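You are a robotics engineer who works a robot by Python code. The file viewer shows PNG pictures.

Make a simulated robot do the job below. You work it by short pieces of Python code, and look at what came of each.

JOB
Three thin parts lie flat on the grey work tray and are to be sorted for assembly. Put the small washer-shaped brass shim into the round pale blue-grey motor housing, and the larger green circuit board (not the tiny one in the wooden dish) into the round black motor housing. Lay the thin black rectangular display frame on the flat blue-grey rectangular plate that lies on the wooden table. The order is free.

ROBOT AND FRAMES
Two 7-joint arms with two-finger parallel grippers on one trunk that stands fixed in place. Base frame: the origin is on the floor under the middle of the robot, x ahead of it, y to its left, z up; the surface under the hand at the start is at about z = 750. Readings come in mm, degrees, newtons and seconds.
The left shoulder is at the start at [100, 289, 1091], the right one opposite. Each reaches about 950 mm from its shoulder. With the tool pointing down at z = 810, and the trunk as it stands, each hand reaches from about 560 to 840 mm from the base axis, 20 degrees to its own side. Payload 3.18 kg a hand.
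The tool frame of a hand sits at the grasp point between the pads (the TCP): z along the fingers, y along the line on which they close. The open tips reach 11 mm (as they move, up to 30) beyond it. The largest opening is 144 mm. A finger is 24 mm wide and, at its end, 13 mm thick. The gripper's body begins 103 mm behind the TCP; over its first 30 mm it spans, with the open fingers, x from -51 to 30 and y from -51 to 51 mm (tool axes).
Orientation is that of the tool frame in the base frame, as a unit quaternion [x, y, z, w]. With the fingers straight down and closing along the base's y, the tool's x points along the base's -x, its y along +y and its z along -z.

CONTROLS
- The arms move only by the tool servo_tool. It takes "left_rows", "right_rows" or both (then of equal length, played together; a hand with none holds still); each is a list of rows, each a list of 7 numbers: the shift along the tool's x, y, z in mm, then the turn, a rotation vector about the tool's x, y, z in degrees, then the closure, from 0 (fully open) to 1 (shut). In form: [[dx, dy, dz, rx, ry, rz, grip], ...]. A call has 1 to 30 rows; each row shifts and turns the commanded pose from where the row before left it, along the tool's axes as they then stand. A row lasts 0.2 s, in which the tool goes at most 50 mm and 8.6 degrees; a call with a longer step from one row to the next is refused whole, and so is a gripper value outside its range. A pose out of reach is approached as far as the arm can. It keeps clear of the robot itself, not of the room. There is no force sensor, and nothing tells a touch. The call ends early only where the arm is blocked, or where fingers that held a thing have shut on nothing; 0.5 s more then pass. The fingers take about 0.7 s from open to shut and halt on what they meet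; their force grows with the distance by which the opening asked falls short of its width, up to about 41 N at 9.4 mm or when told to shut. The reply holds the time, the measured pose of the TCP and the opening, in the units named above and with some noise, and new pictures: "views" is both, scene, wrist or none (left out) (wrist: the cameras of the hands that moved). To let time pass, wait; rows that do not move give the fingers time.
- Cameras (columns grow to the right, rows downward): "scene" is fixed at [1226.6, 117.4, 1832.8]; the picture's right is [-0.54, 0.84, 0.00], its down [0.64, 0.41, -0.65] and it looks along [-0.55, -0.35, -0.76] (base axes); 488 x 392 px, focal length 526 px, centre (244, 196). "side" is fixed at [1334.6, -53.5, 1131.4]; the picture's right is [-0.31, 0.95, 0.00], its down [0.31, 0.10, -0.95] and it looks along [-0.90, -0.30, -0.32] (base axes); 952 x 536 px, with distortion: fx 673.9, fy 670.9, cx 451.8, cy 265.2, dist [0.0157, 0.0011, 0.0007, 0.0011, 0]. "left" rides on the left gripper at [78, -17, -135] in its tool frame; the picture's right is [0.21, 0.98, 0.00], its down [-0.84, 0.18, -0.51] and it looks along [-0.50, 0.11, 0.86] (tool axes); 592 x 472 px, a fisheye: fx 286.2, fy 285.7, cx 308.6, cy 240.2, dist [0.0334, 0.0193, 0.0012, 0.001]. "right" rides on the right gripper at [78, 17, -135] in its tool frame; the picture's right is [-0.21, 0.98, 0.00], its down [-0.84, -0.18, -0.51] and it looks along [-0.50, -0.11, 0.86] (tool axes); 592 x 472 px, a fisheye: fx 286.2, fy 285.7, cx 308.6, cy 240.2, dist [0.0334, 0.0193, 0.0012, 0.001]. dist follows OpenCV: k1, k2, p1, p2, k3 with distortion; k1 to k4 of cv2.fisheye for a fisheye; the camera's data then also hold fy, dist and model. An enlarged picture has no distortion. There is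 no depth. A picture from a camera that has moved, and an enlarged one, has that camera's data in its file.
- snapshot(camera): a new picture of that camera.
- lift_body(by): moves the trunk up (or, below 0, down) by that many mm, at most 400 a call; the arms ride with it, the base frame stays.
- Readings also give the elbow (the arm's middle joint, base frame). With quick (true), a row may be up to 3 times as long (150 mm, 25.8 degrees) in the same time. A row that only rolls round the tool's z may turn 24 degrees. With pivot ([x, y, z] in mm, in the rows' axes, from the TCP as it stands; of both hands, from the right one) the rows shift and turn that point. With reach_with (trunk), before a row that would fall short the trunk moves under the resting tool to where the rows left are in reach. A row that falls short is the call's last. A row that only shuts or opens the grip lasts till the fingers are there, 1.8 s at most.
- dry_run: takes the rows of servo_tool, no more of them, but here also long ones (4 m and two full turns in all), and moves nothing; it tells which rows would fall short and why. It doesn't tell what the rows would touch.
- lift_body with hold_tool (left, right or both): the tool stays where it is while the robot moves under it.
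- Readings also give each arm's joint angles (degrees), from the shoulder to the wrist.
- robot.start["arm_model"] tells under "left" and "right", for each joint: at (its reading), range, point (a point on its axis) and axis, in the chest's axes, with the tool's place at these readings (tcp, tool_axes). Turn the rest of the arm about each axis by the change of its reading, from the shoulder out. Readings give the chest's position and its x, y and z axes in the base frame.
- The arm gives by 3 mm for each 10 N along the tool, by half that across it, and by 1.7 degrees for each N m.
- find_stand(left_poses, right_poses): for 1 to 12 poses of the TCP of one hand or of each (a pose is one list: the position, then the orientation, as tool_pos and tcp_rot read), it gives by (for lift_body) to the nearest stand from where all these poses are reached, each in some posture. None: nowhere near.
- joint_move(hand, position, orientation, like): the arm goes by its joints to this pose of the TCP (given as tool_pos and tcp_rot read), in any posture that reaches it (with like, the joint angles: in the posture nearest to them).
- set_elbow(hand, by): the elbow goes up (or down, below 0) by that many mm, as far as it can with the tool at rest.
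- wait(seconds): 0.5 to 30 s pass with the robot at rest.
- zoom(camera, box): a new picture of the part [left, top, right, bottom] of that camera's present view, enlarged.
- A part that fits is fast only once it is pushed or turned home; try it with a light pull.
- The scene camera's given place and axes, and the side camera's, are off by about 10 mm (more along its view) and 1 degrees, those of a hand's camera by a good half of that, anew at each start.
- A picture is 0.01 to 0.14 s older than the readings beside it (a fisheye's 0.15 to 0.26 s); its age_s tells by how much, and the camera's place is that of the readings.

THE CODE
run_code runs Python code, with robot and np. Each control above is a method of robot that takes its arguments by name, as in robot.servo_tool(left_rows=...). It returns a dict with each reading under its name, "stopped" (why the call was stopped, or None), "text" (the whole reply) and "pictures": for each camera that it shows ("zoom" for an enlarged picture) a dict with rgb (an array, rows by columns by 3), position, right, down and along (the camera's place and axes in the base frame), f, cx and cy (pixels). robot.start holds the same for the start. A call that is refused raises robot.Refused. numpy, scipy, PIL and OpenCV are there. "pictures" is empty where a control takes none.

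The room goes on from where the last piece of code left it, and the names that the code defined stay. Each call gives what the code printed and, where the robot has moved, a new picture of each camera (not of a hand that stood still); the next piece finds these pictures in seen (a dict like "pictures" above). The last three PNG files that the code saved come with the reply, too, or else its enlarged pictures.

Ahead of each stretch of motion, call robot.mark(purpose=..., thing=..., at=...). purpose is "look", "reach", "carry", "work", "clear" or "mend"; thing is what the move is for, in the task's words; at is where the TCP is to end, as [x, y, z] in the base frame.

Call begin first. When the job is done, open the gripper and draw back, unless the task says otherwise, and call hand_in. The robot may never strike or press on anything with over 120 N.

Request:
begin()

```text
The code runs in /workdir/runs/start0.
t: 0.0
left_tool_pos: [492.4, -59.8, 1054.0]
left_tcp_rot: [-0.001, 1.0, 0.0, 0.001]
left_gripper_width: 144.1
left_joint angles: [136.2, 1.5, -94.5, 82.8, -93.4, 110.7, -135.5]
left_elbow: [409.3, 265.3, 1285.7]
right_tool_pos: [355.5, -551.9, 1021.7]
right_tcp_rot: [0.0, 1.0, 0.0, -0.001]
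right_gripper_width: 143.4
right_joint angles: [108.5, -8.5, 61.8, 119.1, 11.0, 147.4, 4.7]
right_elbow: [459.2, -265.8, 1134.9]
trunk travel left (down, up): [-175.0, 195.0]
chest position: [80.6, 0.2, 1095.8]
chest axes: [[0.971, 0.0004, -0.2391], [-0.0004, 1.0, 0.0], [0.2391, 0.0001, 0.971]]
at 0 s; pictures: scene, right, left, side
```

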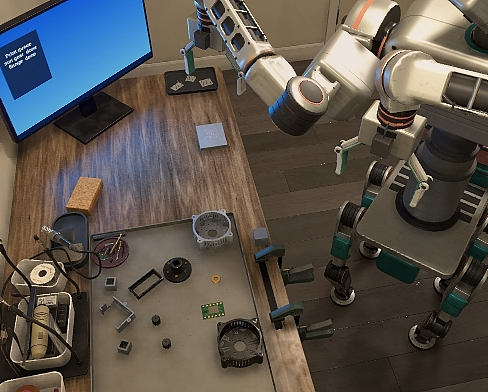

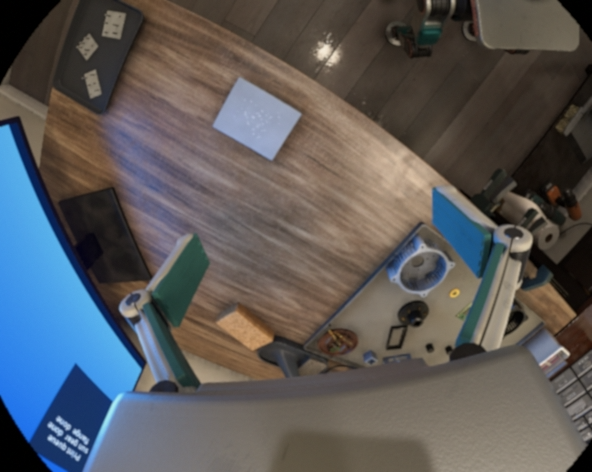

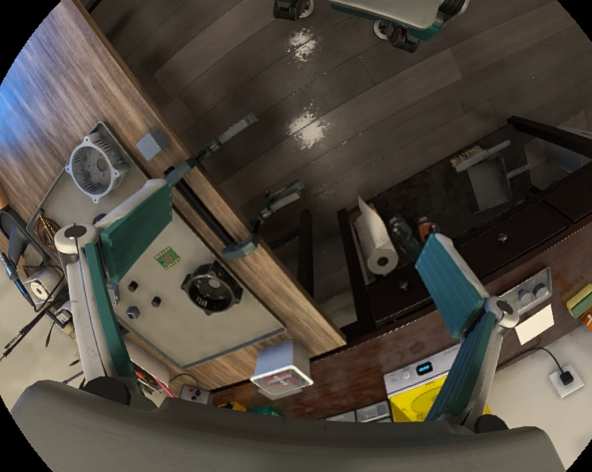

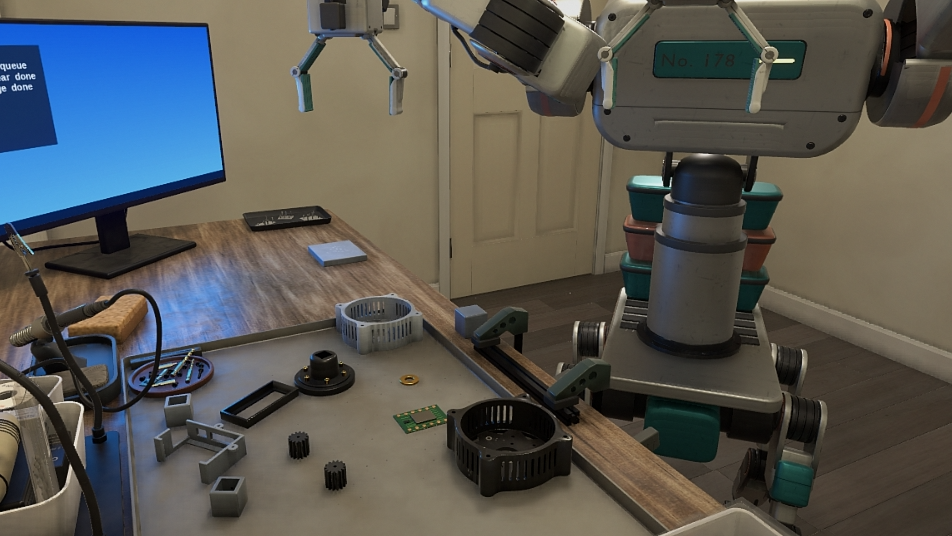

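```python
import numpy as np, cv2
from PIL import Image
print(robot.start.keys())
for k,v in robot.start['pictures'].items():
    print(k,{a:(b if a!='rgb' else b.shape) for a,b in v.items()})
print(robot.start['arm_model'])
z1=robot.zoom(camera='side',box=[200,270,600,520])
z2=robot.zoom(camera='scene',box=[110,195,290,380])
z3=robot.zoom(camera='scene',box=[170,100,260,172])
for z in (z1,z2,z3):
    print({a:(b if a!='rgb' else b.shape) for a,b in z['pictures']['zoom'].items()})
```

```text
dict_keys(['stopped', 'text', 't', 'left_tool_pos', 'left_tcp_rot', 'left_gripper_width', 'left_joint angles', 'left_elbow', 'right_tool_pos', 'right_tcp_rot', 'right_gripper_width', 'right_joint angles', 'right_elbow', 'trunk travel left (down, up)', 'chest position', 'chest axes', 'pictures', 'arm_model'])
scene {'position': array([1226.6,  117.4, 1832.8]), 'right': array([-0.5363,  0.844 ,  0.    ]), 'down': array([ 0.6406,  0.4071, -0.6511]), 'along': array([-0.5495, -0.3492, -0.759 ]), 'f': 525.8, 'cx': 244.0, 'cy': 196.0, 'age_s': 0.087, 'rgb': (392, 488, 3)}
right {'position': array([ 278.4, -534.5, 1155.6]), 'right': array([ 2.073e-01,  9.783e-01, -1.000e-04]), 'down': array([ 0.8442, -0.1789,  0.5053]), 'along': array([ 0.4944, -0.1049, -0.8629]), 'f': 286.2, 'cx': 308.6, 'cy': 240.2, 'fy': 285.7, 'dist': array([0.0334, 0.0193, 0.0012, 0.001 ]), 'model': 'fisheye', 'age_s': 0.192, 'rgb': (472, 592, 3)}
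left {'position': array([ 413.1,  -76.2, 1189.3]), 'right': array([-0.212 ,  0.9773, -0.0011]), 'down': array([0.8416, 0.1831, 0.5081]), 'along': array([ 0.4967,  0.1068, -0.8613]), 'f': 286.2, 'cx': 308.6, 'cy': 240.2, 'fy': 285.7, 'dist': array([0.0334, 0.0193, 0.0012, 0.001 ]), 'model': 'fisheye', 'age_s': 0.212, 'rgb': (472, 592, 3)}
side {'position': array([1334.6,  -53.5, 1131.4]), 'right': array([-0.3148,  0.9492,  0.    ]), 'down': array([ 0.3065,  0.1016, -0.9464]), 'along': array([-0.8983, -0.298 , -0.3229]), 'f': 673.9, 'cx': 451.8, 'cy': 265.2, 'fy': 670.9, 'dist': array([0.0157, 0.0011, 0.0007, 0.0011, 0.    ]), 'model': 'radial', 'age_s': 0.087, 'rgb': (536, 952, 3)}
{'left': {'at': [136.19, 1.48, -94.47, 82.83, -93.4, 110.68, -135.51], 'range': [[-66.0, 170.0], [-23.0, 147.0], [-147.0, 147.0], [2.0, 144.0], [-164.0, 164.0], [-164.0, 164.0], [-172.0, 172.0]], 'point': [[20.0, 215.6, 0.0], [20.0, 288.6, 0.0], [95.6, 291.4, 78.8], [274.2, 266.8, 261.5], [312.6, 165.5, 289.9], [349.1, -59.7, 302.5], [362.3, -59.7, 249.1]], 'axis': [[0.0, -1.0, 0.0], [-0.7216, 0.0, 0.6923], [-0.6921, -0.0259, -0.7214], [0.718, 0.0779, -0.6917], [-0.1598, 0.9856, -0.055], [0.4687, 0.6186, 0.6305], [-0.2395, 0.0004, 0.9709]], 'slides': [False, False, False, False, False, False, False], 'tcp': [409.3, -59.8, 58.8], 'tool_axes': [[-0.9709, -0.0011, -0.2395], [-0.001, 1.0, -0.0007], [0.2395, -0.0004, -0.9709]]}, 'right': {'at': [108.51, -8.52, 61.79, 119.13, 11.02, 147.36, 4.67], 'range': [[-66.0, 170.0], [-23.0, 147.0], [-147.0, 147.0], [2.0, 144.0], [-164.0, 164.0], [-164.0, 164.0], [-172.0, 172.0]], 'point': [[20.0, -215.6, 0.0], [20.0, -288.6, 0.0], [122.4, -272.4, 34.3], [360.6, -261.9, 129.6], [334.2, -360.8, 175.2], [224.6, -551.2, 238.0], [237.7, -551.2, 184.6]], 'axis': [[0.0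, -1.0, 0.0], [0.3175, 0.0, -0.9483], [0.9378, 0.1481, 0.314], [0.3461, -0.4675, -0.8134], [-0.4795, -0.8334, 0.2749], [0.1878, -0.863, -0.4691], [0.2381, 0.0001, -0.9712]], 'slides': [False, False, False, False, False, False, False], 'tcp': [284.4, -551.1, -5.8], 'tool_axes': [[-0.9712, -0.0002, -0.2381], [-0.0002, 1.0, 0.0001], [0.2381, 0.0001, -0.9712]]}}
{'position': array([1334.6,  -53.5, 1131.4]), 'right': array([-0.3148,  0.9492,  0.    ]), 'down': array([ 0.3065,  0.1016, -0.9464]), 'along': array([-0.8983, -0.298 , -0.3229]), 'f': 1444.1, 'cx': 586.8, 'cy': -10.2, 'age_s': 0.087, 'rgb': (537, 952, 3)}
{'position': array([1226.6,  117.4, 1832.8]), 'right': array([-0.5363,  0.844 ,  0.    ]), 'down': array([ 0.6406,  0.4071, -0.6511]), 'along': array([-0.5495, -0.3492, -0.759 ]), 'f': 1114.1, 'cx': 337.2, 'cy': 2.1, 'age_s': 0.087, 'rgb': (392, 488, 3)}
{'position': array([1226.6,  117.4, 1832.8]), 'right': array([-0.5363,  0.844 ,  0.    ]), 'down': array([ 0.6406,  0.4071, -0.6511]), 'along': array([-0.5495, -0.3492, -0.759 ]), 'f': 2850.8, 'cx': 401.2, 'cy': 521.3, 'age_s': 0.087, 'rgb': (392, 488, 3)}
at 0 s; pictures: 002_zoom.png, 003_zoom.png, 004_zoom.png
```

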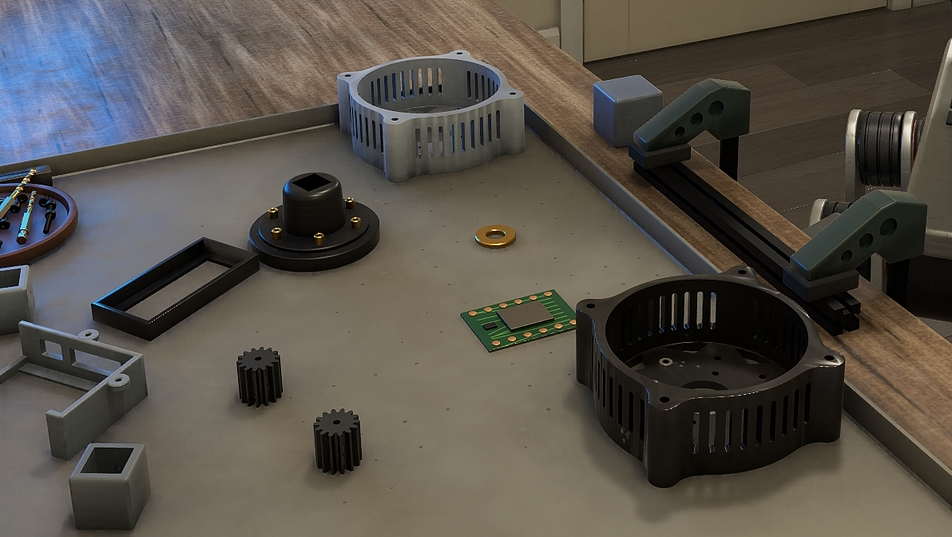

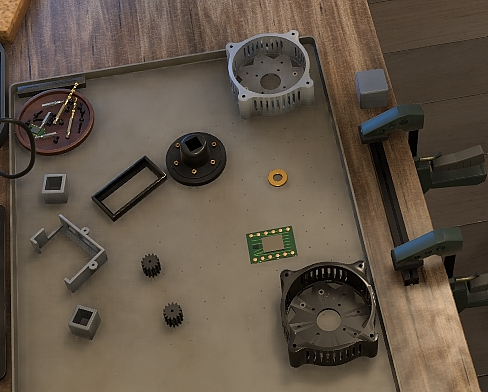

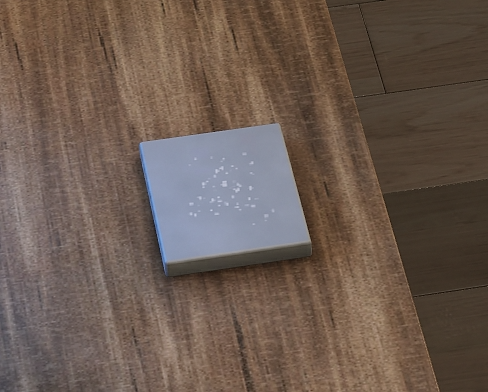

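```python
from scipy.spatial.transform import Rotation as R
def ray(c,u,v):
    fx=c['f']; fy=c.get('fy',fx)
    K=np.array([[fx,0,c['cx']],[0,fy,c['cy']],[0,0,1]],float)
    p=np.array([[[u,v]]],float)
    m=c.get('model')
    if m=='fisheye': x,y=cv2.fisheye.undistortPoints(p,K,np.array(c['dist'],float))[0,0]
    elif m=='radial': x,y=cv2.undistortPoints(p,K,np.array(c['dist'],float))[0,0]
    else: x,y=(u-c['cx'])/fx,(v-c['cy'])/fy
    d=x*np.array(c['right'])+y*np.array(c['down'])+np.array(c['along'])
    return np.array(c['position'],float),d/np.linalg.norm(d)
def onz(c,u,v,z):
    o,d=ray(c,u,v); return o+d*(z-o[2])/d[2]
def tri(rays):
    A=np.zeros((3,3));b=np.zeros(3)
    for o,d in rays:
        M=np.eye(3)-np.outer(d,d);A+=M;b+=M@o
    p=np.linalg.solve(A,b)
    return p,[float(np.linalg.norm(np.cross(p-o,d))) for o,d in rays]
def proj(c,P):
    P=np.atleast_2d(np.array(P,float))-c['position']
    Q=np.stack([P@c['right'],P@c['down'],P@c['along']],1)
    fx=c['f']; fy=c.get('fy',fx)
    K=np.array([[fx,0,c['cx']],[0,fy,c['cy']],[0,0,1]],float)
    m=c.get('model')
    if m=='fisheye': uv=cv2.fisheye.projectPoints(Q[None],np.zeros(3),np.zeros(3),K,np.array(c['dist'],float))[0][0]
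    else: uv=cv2.projectPoints(Q,np.zeros(3),np.zeros(3),K,np.array(c['dist'],float) if m=='radial' else None)[0][:,0]
    return uv
def Z(cam,box): return robot.zoom(camera=cam,box=box)['pictures']['zoom']
def save(img,name,s=1):
    im=Image.fromarray(np.asarray(img).astype(np.uint8))
    if s!=1: im=im.resize((int(im.width*s),int(im.height*s)),Image.LANCZOS)
    im.save(name)
S0=robot.start['pictures']
za=Z('side',[330,355,490,445]); zb=Z('side',[205,345,365,435]); zc=Z('side',[300,280,460,370])
save(za['rgb'],'a.png');save(zb['rgb'],'b.png');save(zc['rgb'],'c.png')
```

```text
at 0 s; pictures: a.png, b.png, c.png
```

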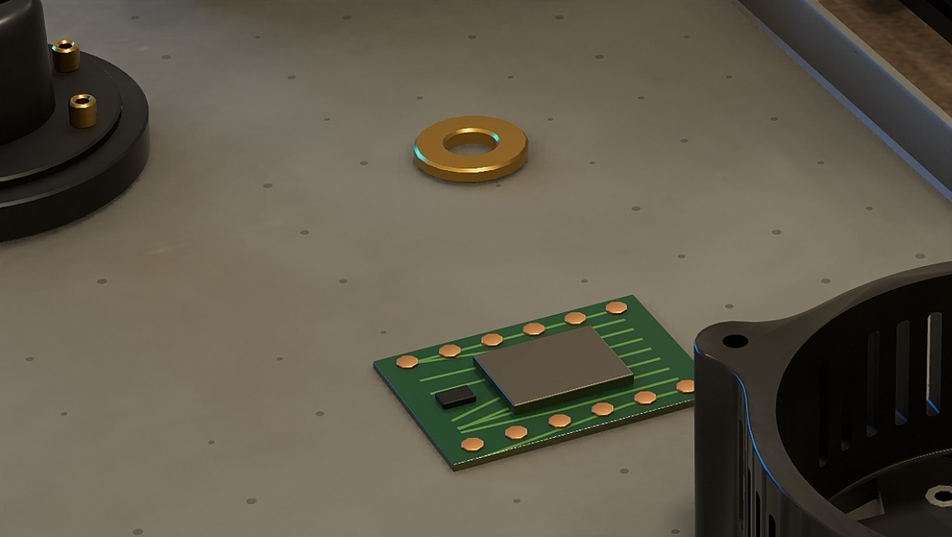

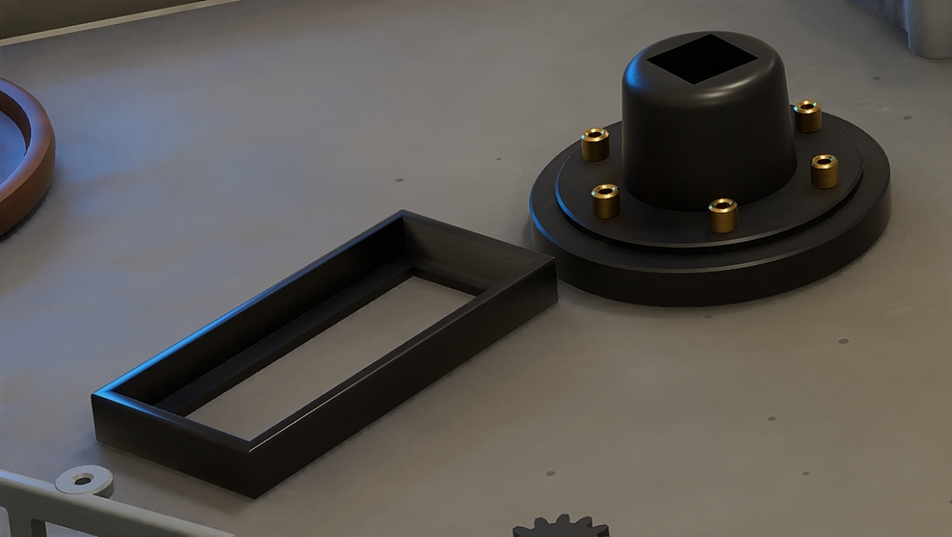

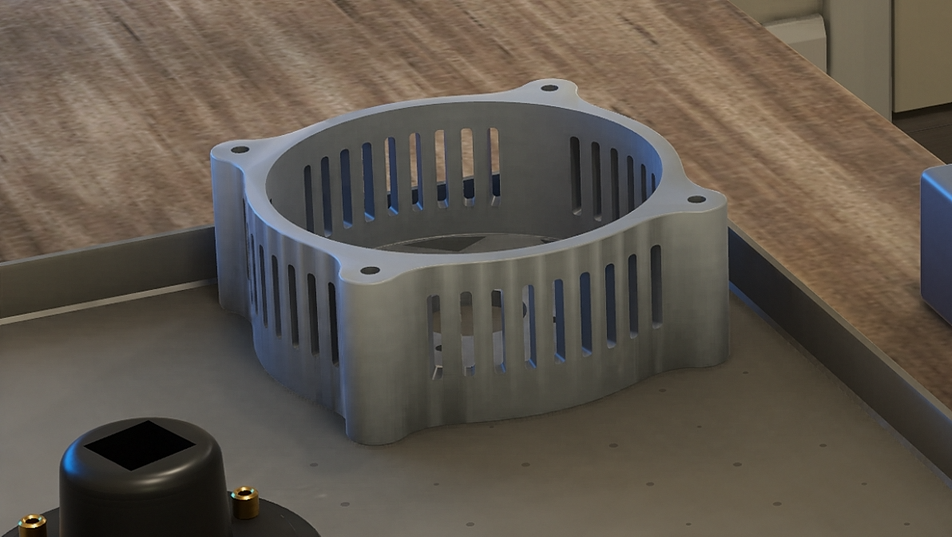

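```python
zd=Z('scene',[180,262,260,326]); ze=Z('scene',[120,245,200,309]); zf=Z('scene',[175,197,255,261])
save(zd['rgb'],'a.png',2);save(ze['rgb'],'b.png',2);save(zf['rgb'],'c.png',2)
```

```text
at 0 s; pictures: a.png, b.png, c.png
```

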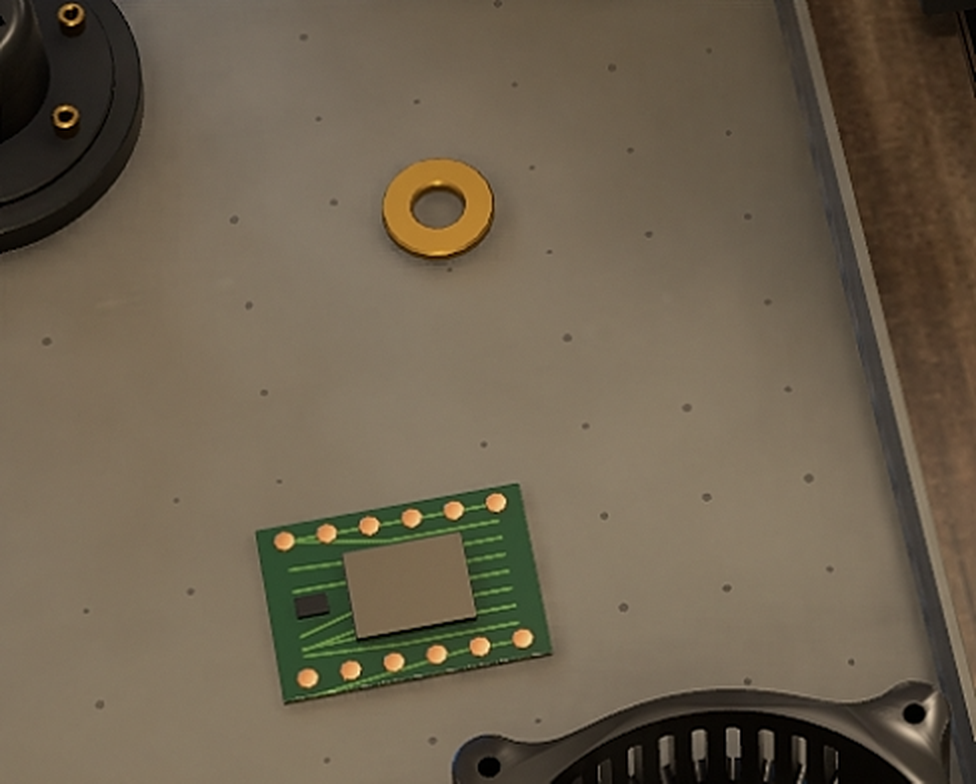

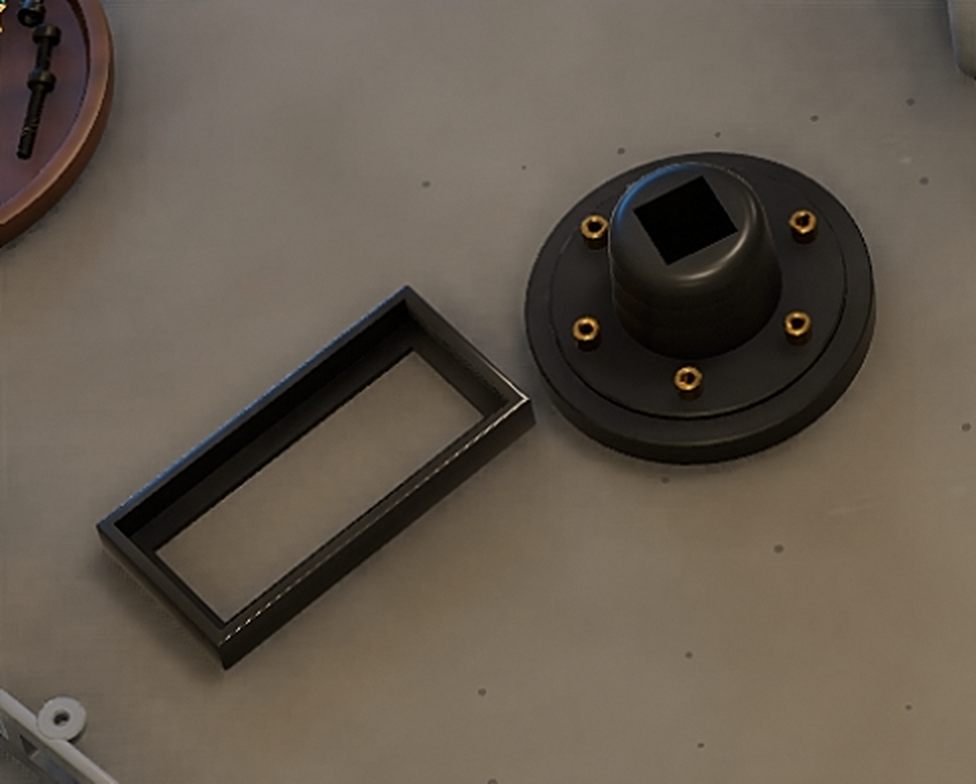

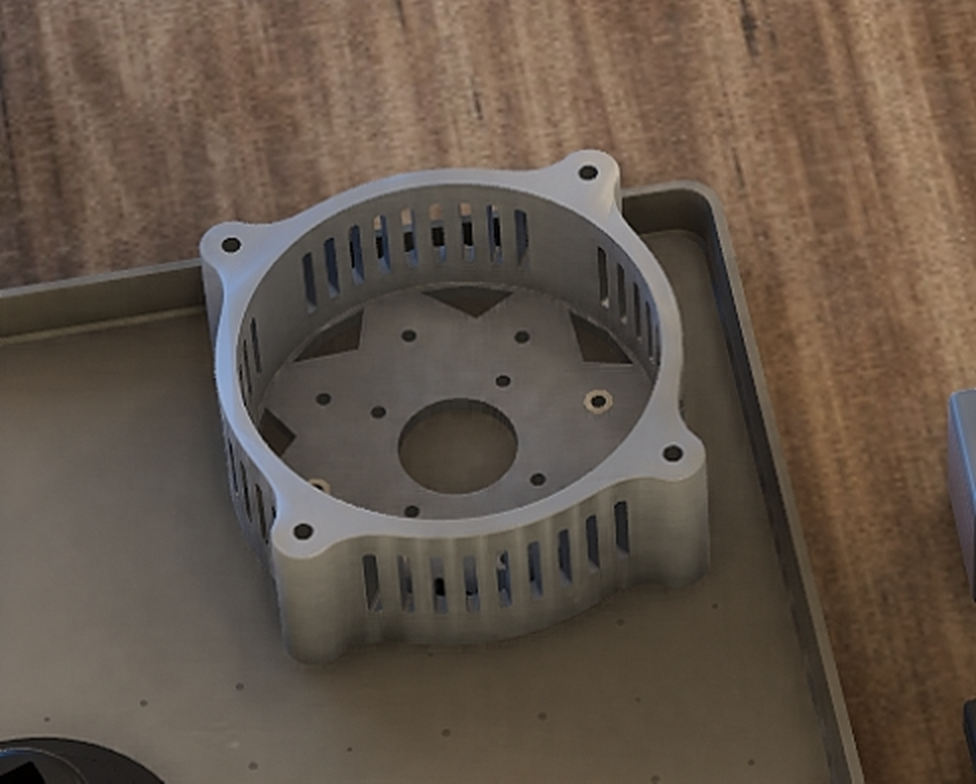

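```python
zg=Z('scene',[200,310,280,374]); zh=Z('side',[420,392,610,499]); zi=Z('side',[260,210,420,300])
save(zg['rgb'],'d.png',2);save(zh['rgb'],'e.png');save(zi['rgb'],'f.png')
```

```text
at 0 s; pictures: d.png, e.png, f.png
```

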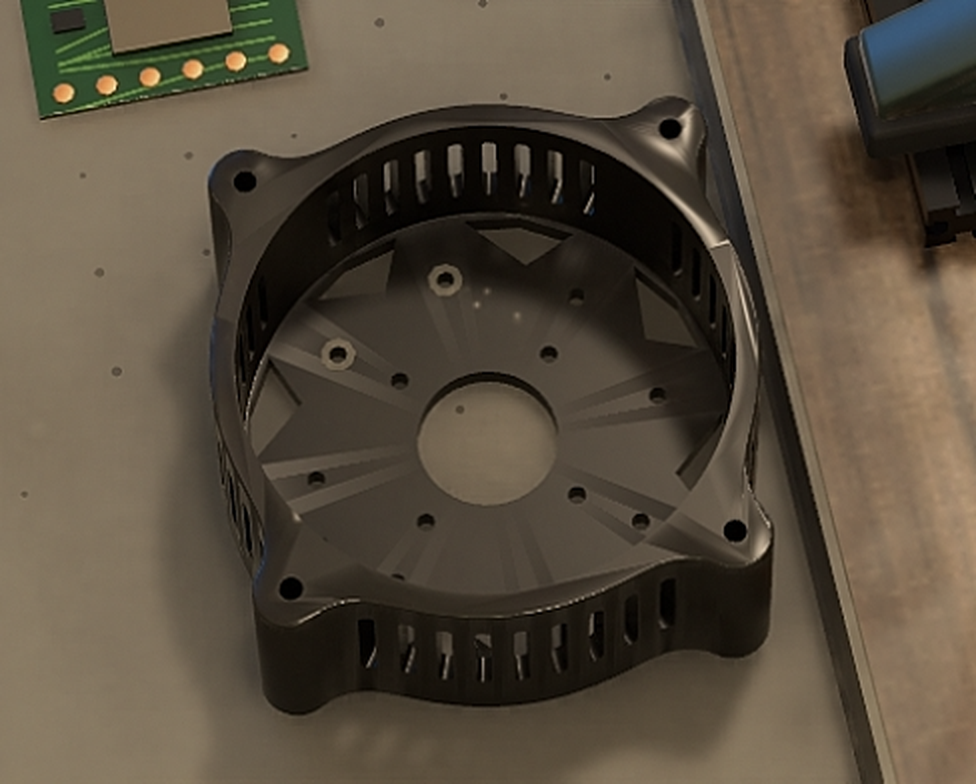

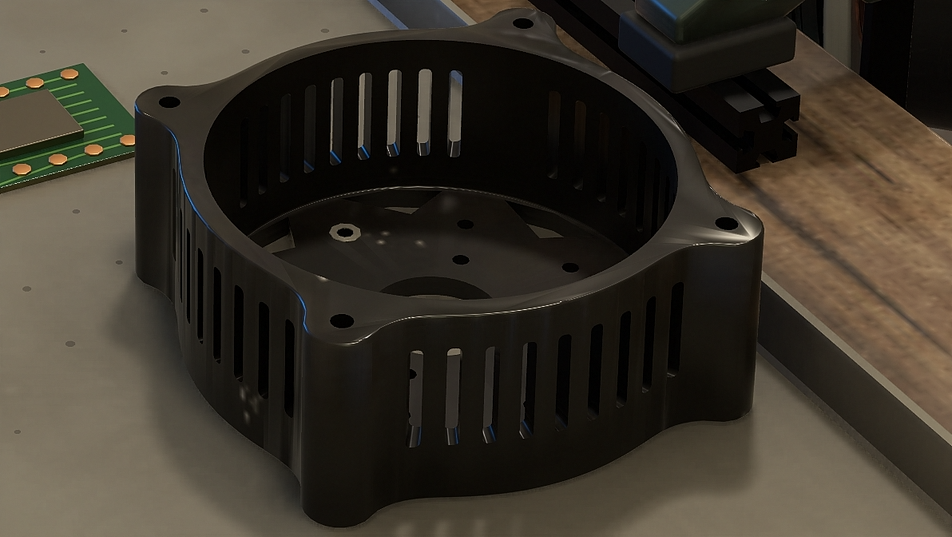

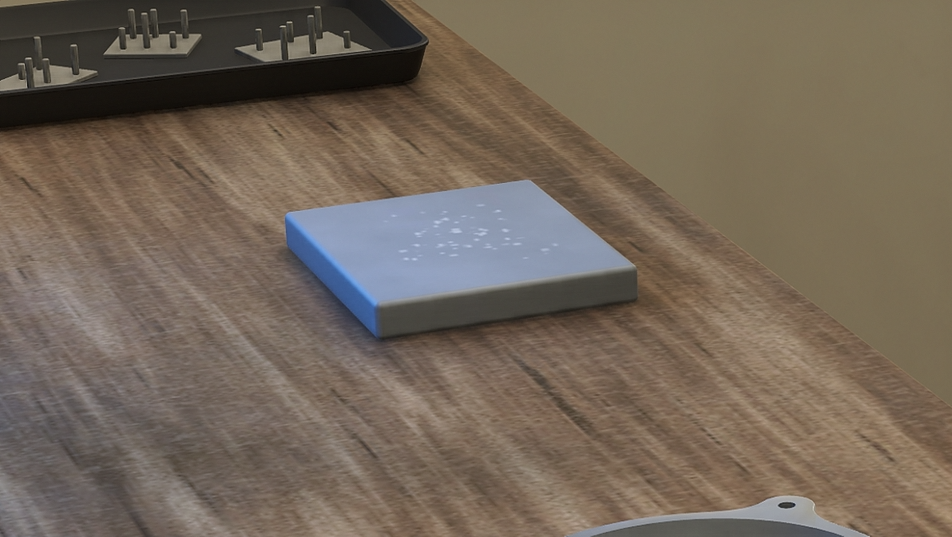

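```python
z3p=z3['pictures']['zoom']
# obs: name -> list of (camname, camdict, u, v)
obs={}
def add(n,cn,c,u,v,s=1): obs.setdefault(n,[]).append((cn,c,u/s,v/s))
for n,a,b in [('shim',(471,141),(438,206)),('pcbA',(373,362),(256,531)),('pcbB',(633,294),(519,484)),('pcbD',(454,465),(284,701)),
              ('pad1',(407,361),(284,541)),('pad6',(616,307),(496,502)),('pad7',(472,443),(308,678)),('pad11',(645,397),(480,647)),
              ('dot1',(636,208),(567,338)),('dot2',(268,186),(234,219)),('dot3',(102,281),(46,341)),('dot4',(776,232),(687,408)),('dot5',(251,501),(100,705)),('dot6',(599,57),(612,68))]:
    add(n,'side',za,*a); add(n,'scene',zd,*b,2)
add('pcbC','scene',zd,552,654,2)
for n,a,b in [('frA',(403,209),(407,285)),('frB',(556,257),(531,398)),('frC',(250,452),(219,647)),('frD',(91,394),(96,526)),('frCb',(254,498),(226,670)),('nut1',(723,205),(688,378)),('nut2',(824,161),(797,323))]:
    add(n,'side',zb,*a); add(n,'scene',ze,*b,2)
for n,a,b in [('g1',(240,149),(231,245)),('g2',(549,88),(588,173)),('g3',(696,199),(673,454)),('g4',(370,270),(303,531))]:
    add(n,'side',zc,*a); add(n,'scene',zf,*b,2)
for n,a,b in [('k1',(169,102),(245,182)),('k2',(523,23),(670,128)),('k3',(726,223),(735,530)),('k4',(342,321),(290,588)),('kw',(345,232),(445,279)),('kh',(461,259),(549,353))]:
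    add(n,'side',zh,*a); add(n,'scene',zg,*b,2)
for n,a,b in [('p1',(286,213),(140,142)),('p2',(529,180),(279,123)),('p3',(637,266),(311,243)),('p4',(378,305),(165,264))]:
    add(n,'side',zi,*a); add(n,'scene',z3p,*b)
for n,o in obs.items():
    if len(o)>1:
        p,e=tri([ray(c,u,v) for _,c,u,v in o]); print(n,p.round(1),np.round(e,1))
zl1=Z('left',[50,120,190,232]); zl2=Z('left',[125,225,265,337]); zr1=Z('right',[365,235,505,360])
save(zl1['rgb'],'a.png',1.5);save(zl2['rgb'],'b.png',1.5);save(zr1['rgb'],'c.png',1.5)
for z in (zl1,zl2,zr1): print({a:(b if a!='rgb' else b.shape) for a,b in z.items()})
```

```text
shim [ 706.6 -302.4  763.7] [9.7 9.7]
pcbA [ 782.5 -290.9  762.5] [8.9 8.9]
pcbB [ 747.3 -255.8  762.1] [9.5 9.5]
pcbD [ 808.  -266.   762.8] [8.7 8.7]
pad1 [ 781.6 -285.   763.3] [8.9 8.9]
pad6 [ 752.9 -257.   762.5] [9.4 9.4]
pad7 [ 802.1 -264.9  763.6] [8.9 8.9]
pad11 [ 779.4 -242.4  762.9] [9.3 9.3]
dot1 [ 715.6 -266.3  760.4] [9.7 9.7]
dot2 [ 729.2 -334.6  760.8] [9.1 9.1]
dot3 [ 771.2 -348.1  761.8] [8.6 8.6]
dot4 [ 715.5 -239.   760. ] [9.9 9.9]
dot5 [ 826.9 -293.8  762.4] [8.4 8.4]
dot6 [ 659.9 -293.3  759.7] [10.2 10.2]
frA [ 767.6 -439.9  771.2] [8.3 8.3]
frB [ 774.6 -403.7  771.1] [8.4 8.4]
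frC [ 849.5 -417.5  772.7] [7.5 7.5]
frD [ 842.3 -453.7  772.8] [7.4 7.4]
frCb [ 849.5 -417.7  763.9] [7.6 7.6]
nut1 [ 757.  -378.8  776.6] [8.7 8.7]
nut2 [ 735.4 -369.   776.2] [9. 9.]
g1 [ 604.5 -438.6  796.5] [10. 10.]
g2 [ 548.  -388.5  795.6] [10.8 10.8]
g3 [ 598.8 -333.2  795.8] [10.4 10.4]
g4 [ 655.2 -383.5  796.6] [9.6 9.6]
k1 [ 812.3 -216.2  797.6] [8.8 8.8]
k2 [ 761.8 -159.7  796.2] [9.6 9.6]
k3 [ 818.9 -111.   796.3] [9.4 9.4]
k4 [ 869.3 -167.6  797.9] [8.5 8.5]
kw [ 795.  -186.1  764.6] [9.3 9.3]
kh [ 796.4 -162.9  764.2] [9.4 9.4]
p1 [ 301.  -658.3  766.7] [13. 13.]
p2 [ 245.4 -603.1  766.3] [13.7 13.7]
p3 [ 316.4 -533.3  766.8] [13. 13.]
p4 [ 372.5 -588.9  767.1] [12. 12.]
{'position': array([ 413.1,  -76.2, 1189.3]), 'right': array([-0.212 ,  0.9773, -0.0011]), 'down': array([0.8416, 0.1831, 0.5081]), 'along': array([ 0.4967,  0.1068, -0.8613]), 'f': 709.4, 'cx': 901.7, 'cy': 516.5, 'age_s': 0.212, 'rgb': (592, 592, 3)}
{'position': array([ 413.1,  -76.2, 1189.3]), 'right': array([-0.212 ,  0.9773, -0.0011]), 'down': array([0.8416, 0.1831, 0.5081]), 'along': array([ 0.4967,  0.1068, -0.8613]), 'f': 976.5, 'cx': 741.9, 'cy': 129.6, 'age_s': 0.212, 'rgb': (592, 592, 3)}
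{'position': array([ 278.4, -534.5, 1155.6]), 'right': array([ 2.073e-01,  9.783e-01, -1.000e-04]), 'down': array([ 0.8442, -0.1789,  0.5053]), 'along': array([ 0.4944, -0.1049, -0.8629]), 'f': 912.6, 'cx': -182.0, 'cy': 68.9, 'age_s': 0.192, 'rgb': (592, 592, 3)}
at 0 s; pictures: a.png, b.png, c.png
```

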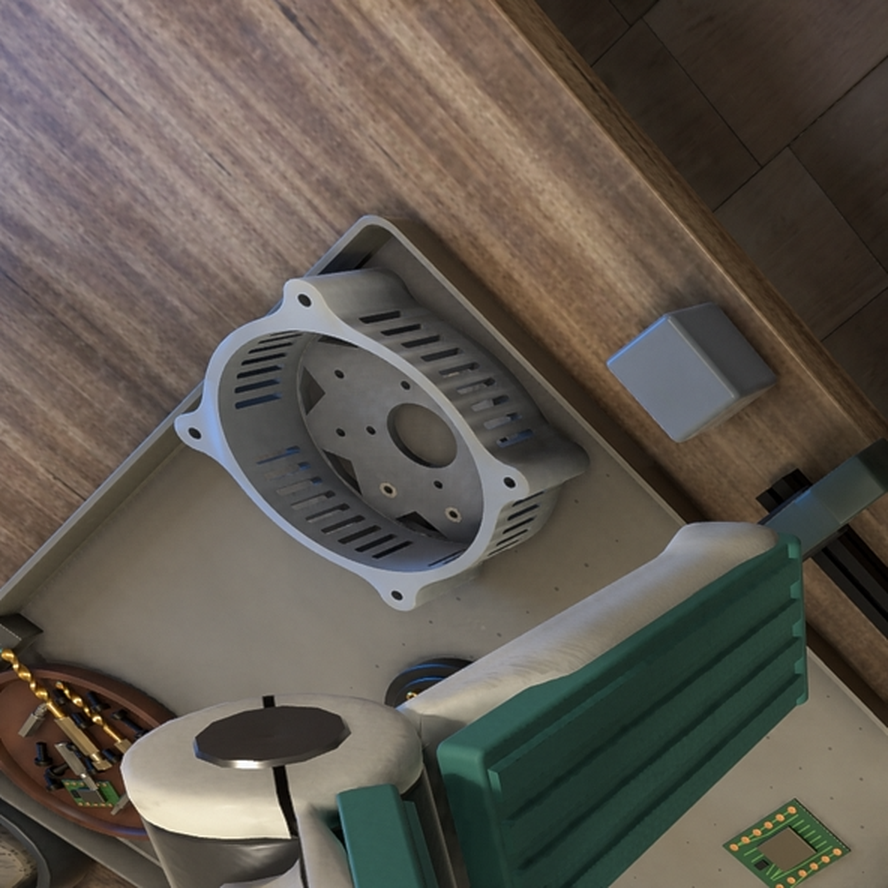

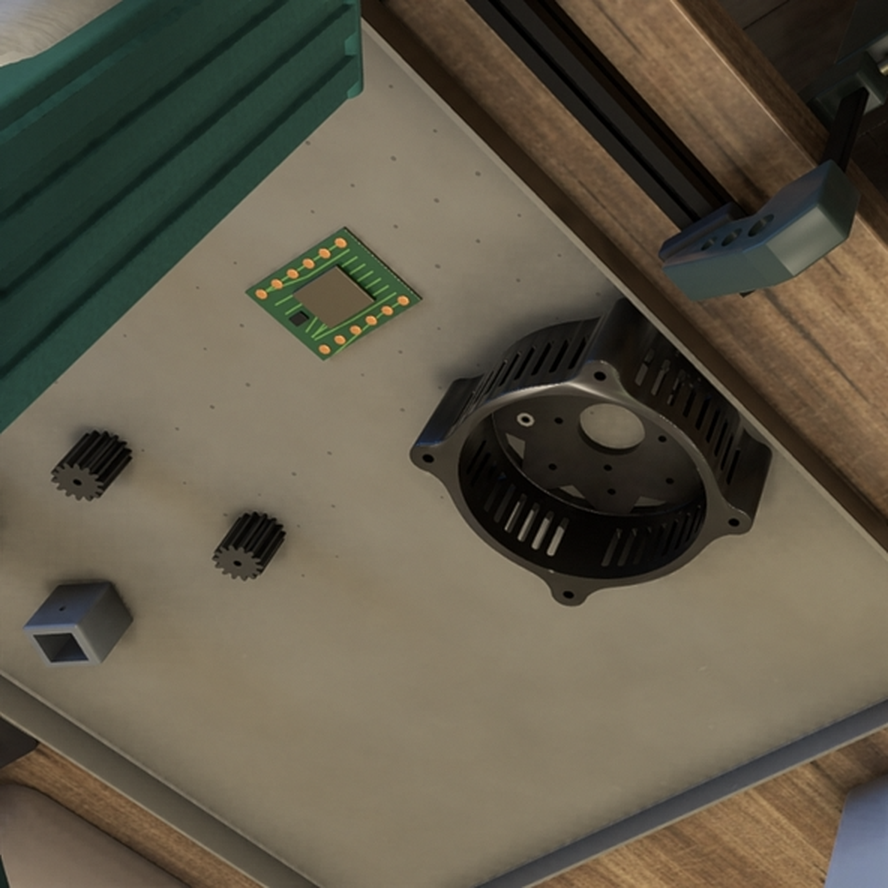

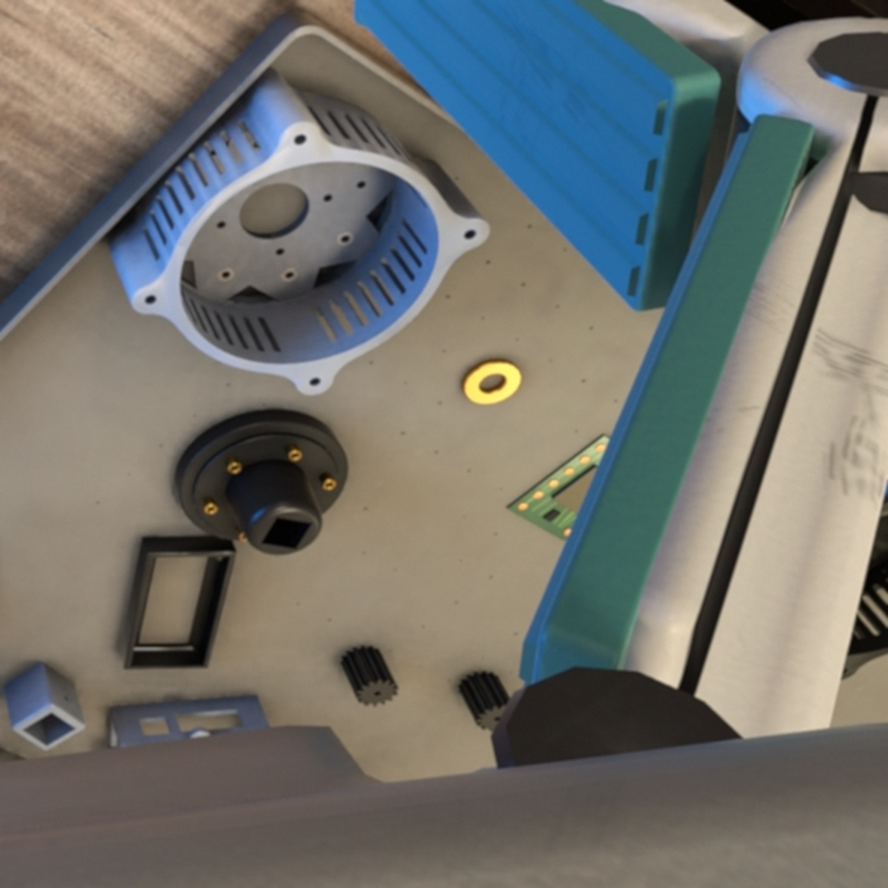

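```python
for n,a in [('g2',(304,300)),('g1',(195,433)),('g4',(397,595)),('g3',(510,483))]: add(n,'left',zl1,*a,1.5)
for n,a in [('pcbA',(245,292)),('pcbB',(345,228)),('pcbC',(421,299)),('pcbD',(324,361)),('pad1',(262,294)),('pad6',(340,243)),('pad7',(324,349)),('pad11',(387,310)),('k1',(428,457)),('k2',(600,376)),('k3',(735,522)),('k4',(568,594)),('kw',(526,420)),('kh',(558,421))]: add(n,'left',zl2,*a,1.5)
for n,a in [('g2',(300,139)),('g1',(150,299)),('g4',(315,381)),('g3',(470,233)),('shim',(492,383)),('pcbA',(507,507)),('pad1',(523,506)),('frA',(142,538)),('frB',(235,541)),('frC',(207,667)),('frD',(124,668)),('nut2',(329,484))]:
    if n not in('frA','frB'): add(n,'right',zr1,*a,1.5)
zs1=Z('side',[250,10,450,123]); zs2=Z('side',[580,5,790,123]); zr2=Z('right',[200,65,315,170])
save(zs1['rgb'],'a.png');save(zs2['rgb'],'b.png');save(zr2['rgb'],'c.png',1.5)
```

```text
at 0 s; pictures: a.png, b.png, c.png
```

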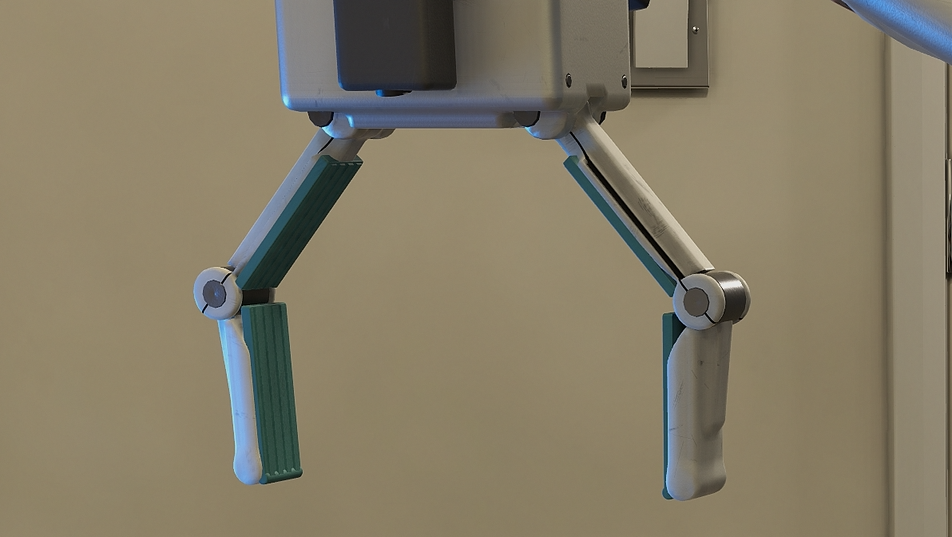

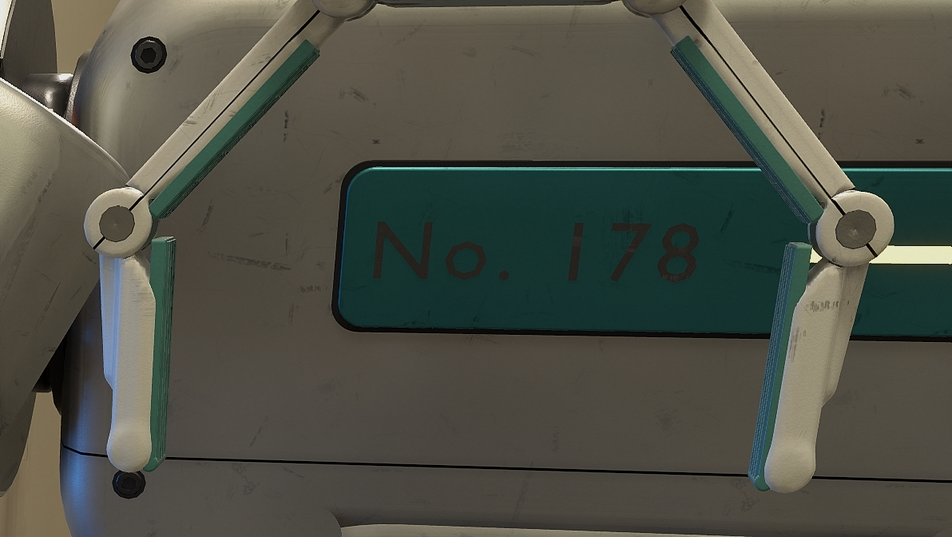

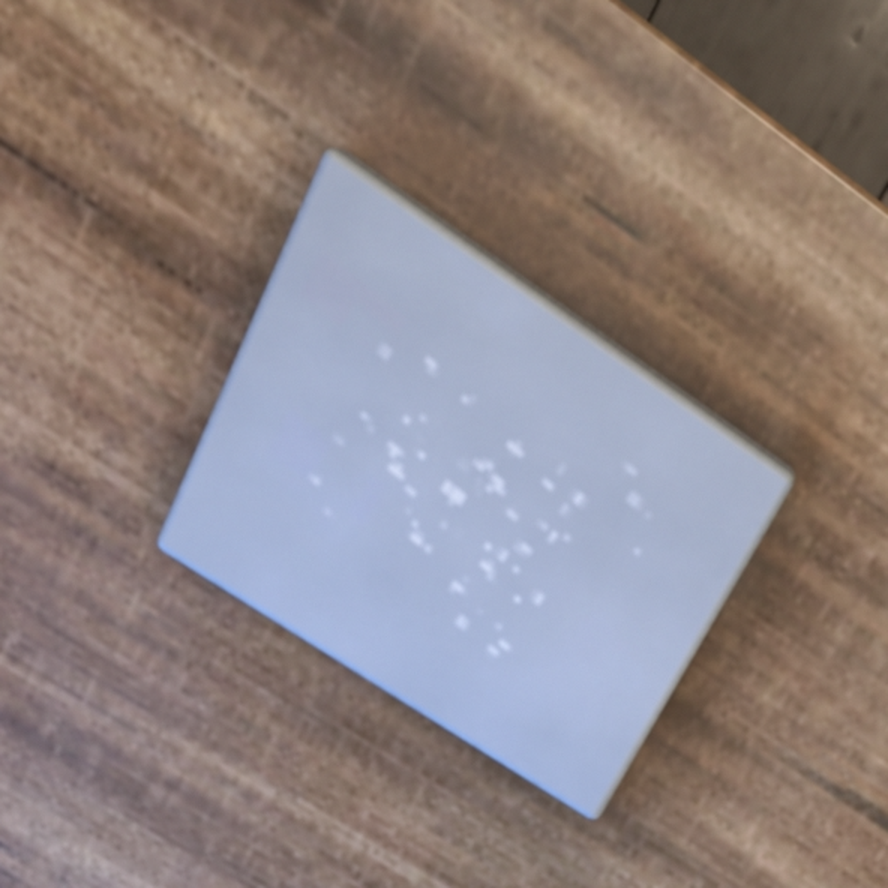

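```python
for n,a in [('p1',(159,545)),('p2',(329,150)),('p3',(794,478)),('p4',(596,820))]: add(n,'right',zr2,*a,1.5)
zs3=Z('scene',[320,120,445,220]); zs4=Z('scene',[170,25,260,100])
save(zs3['rgb'],'a.png',2);save(zs4['rgb'],'b.png',2)
```

```text
at 0 s; pictures: a.png, b.png
```

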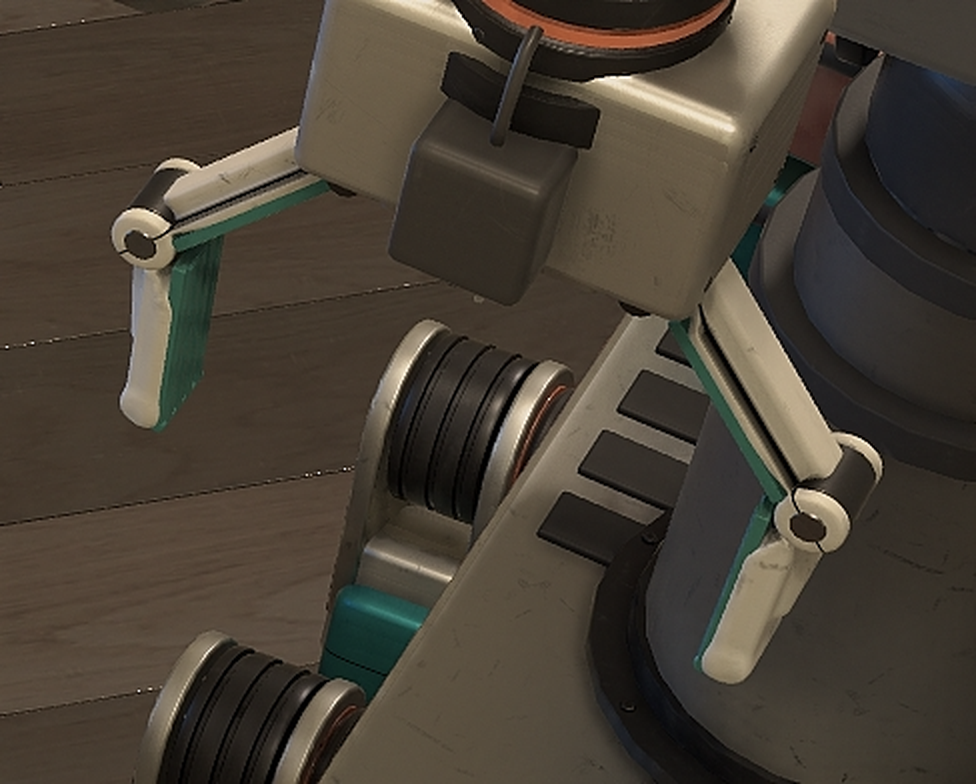

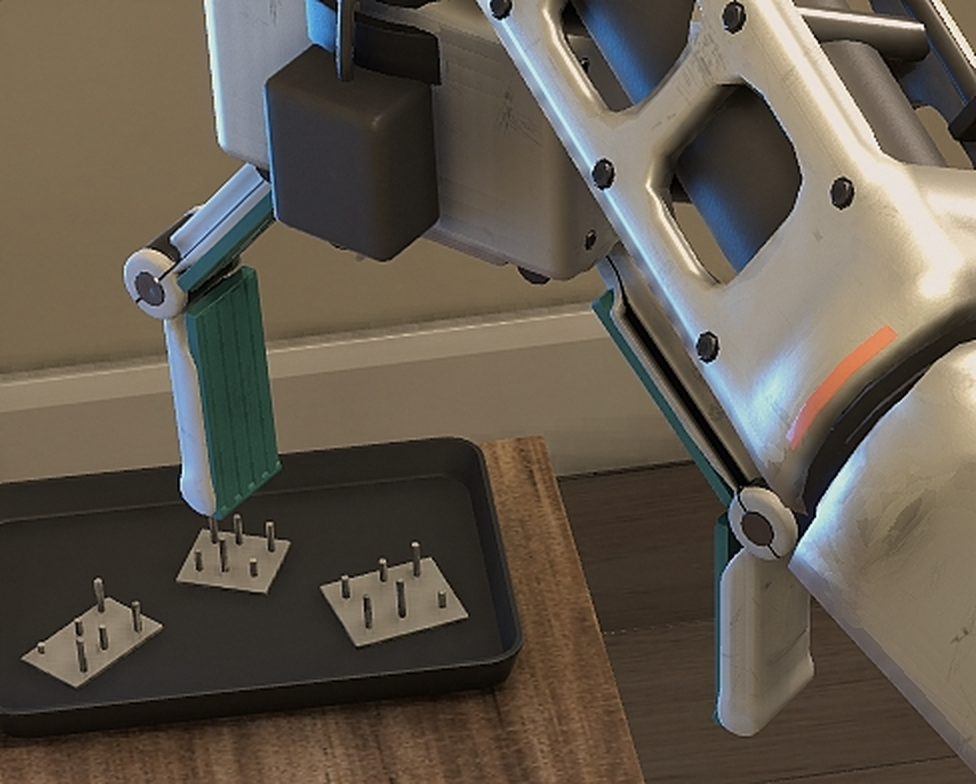

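```python
zr3=Z('right',[105,220,225,340]); zr4=Z('right',[420,170,540,290])
zl3=Z('left',[50,165,180,295]); zl4=Z('left',[405,220,535,350])
save(np.hstack([zr3['rgb'],zr4['rgb']]),'c.png');save(np.hstack([zl3['rgb'],zl4['rgb']]),'d.png')
```

```text
at 0 s; pictures: c.png, d.png
```

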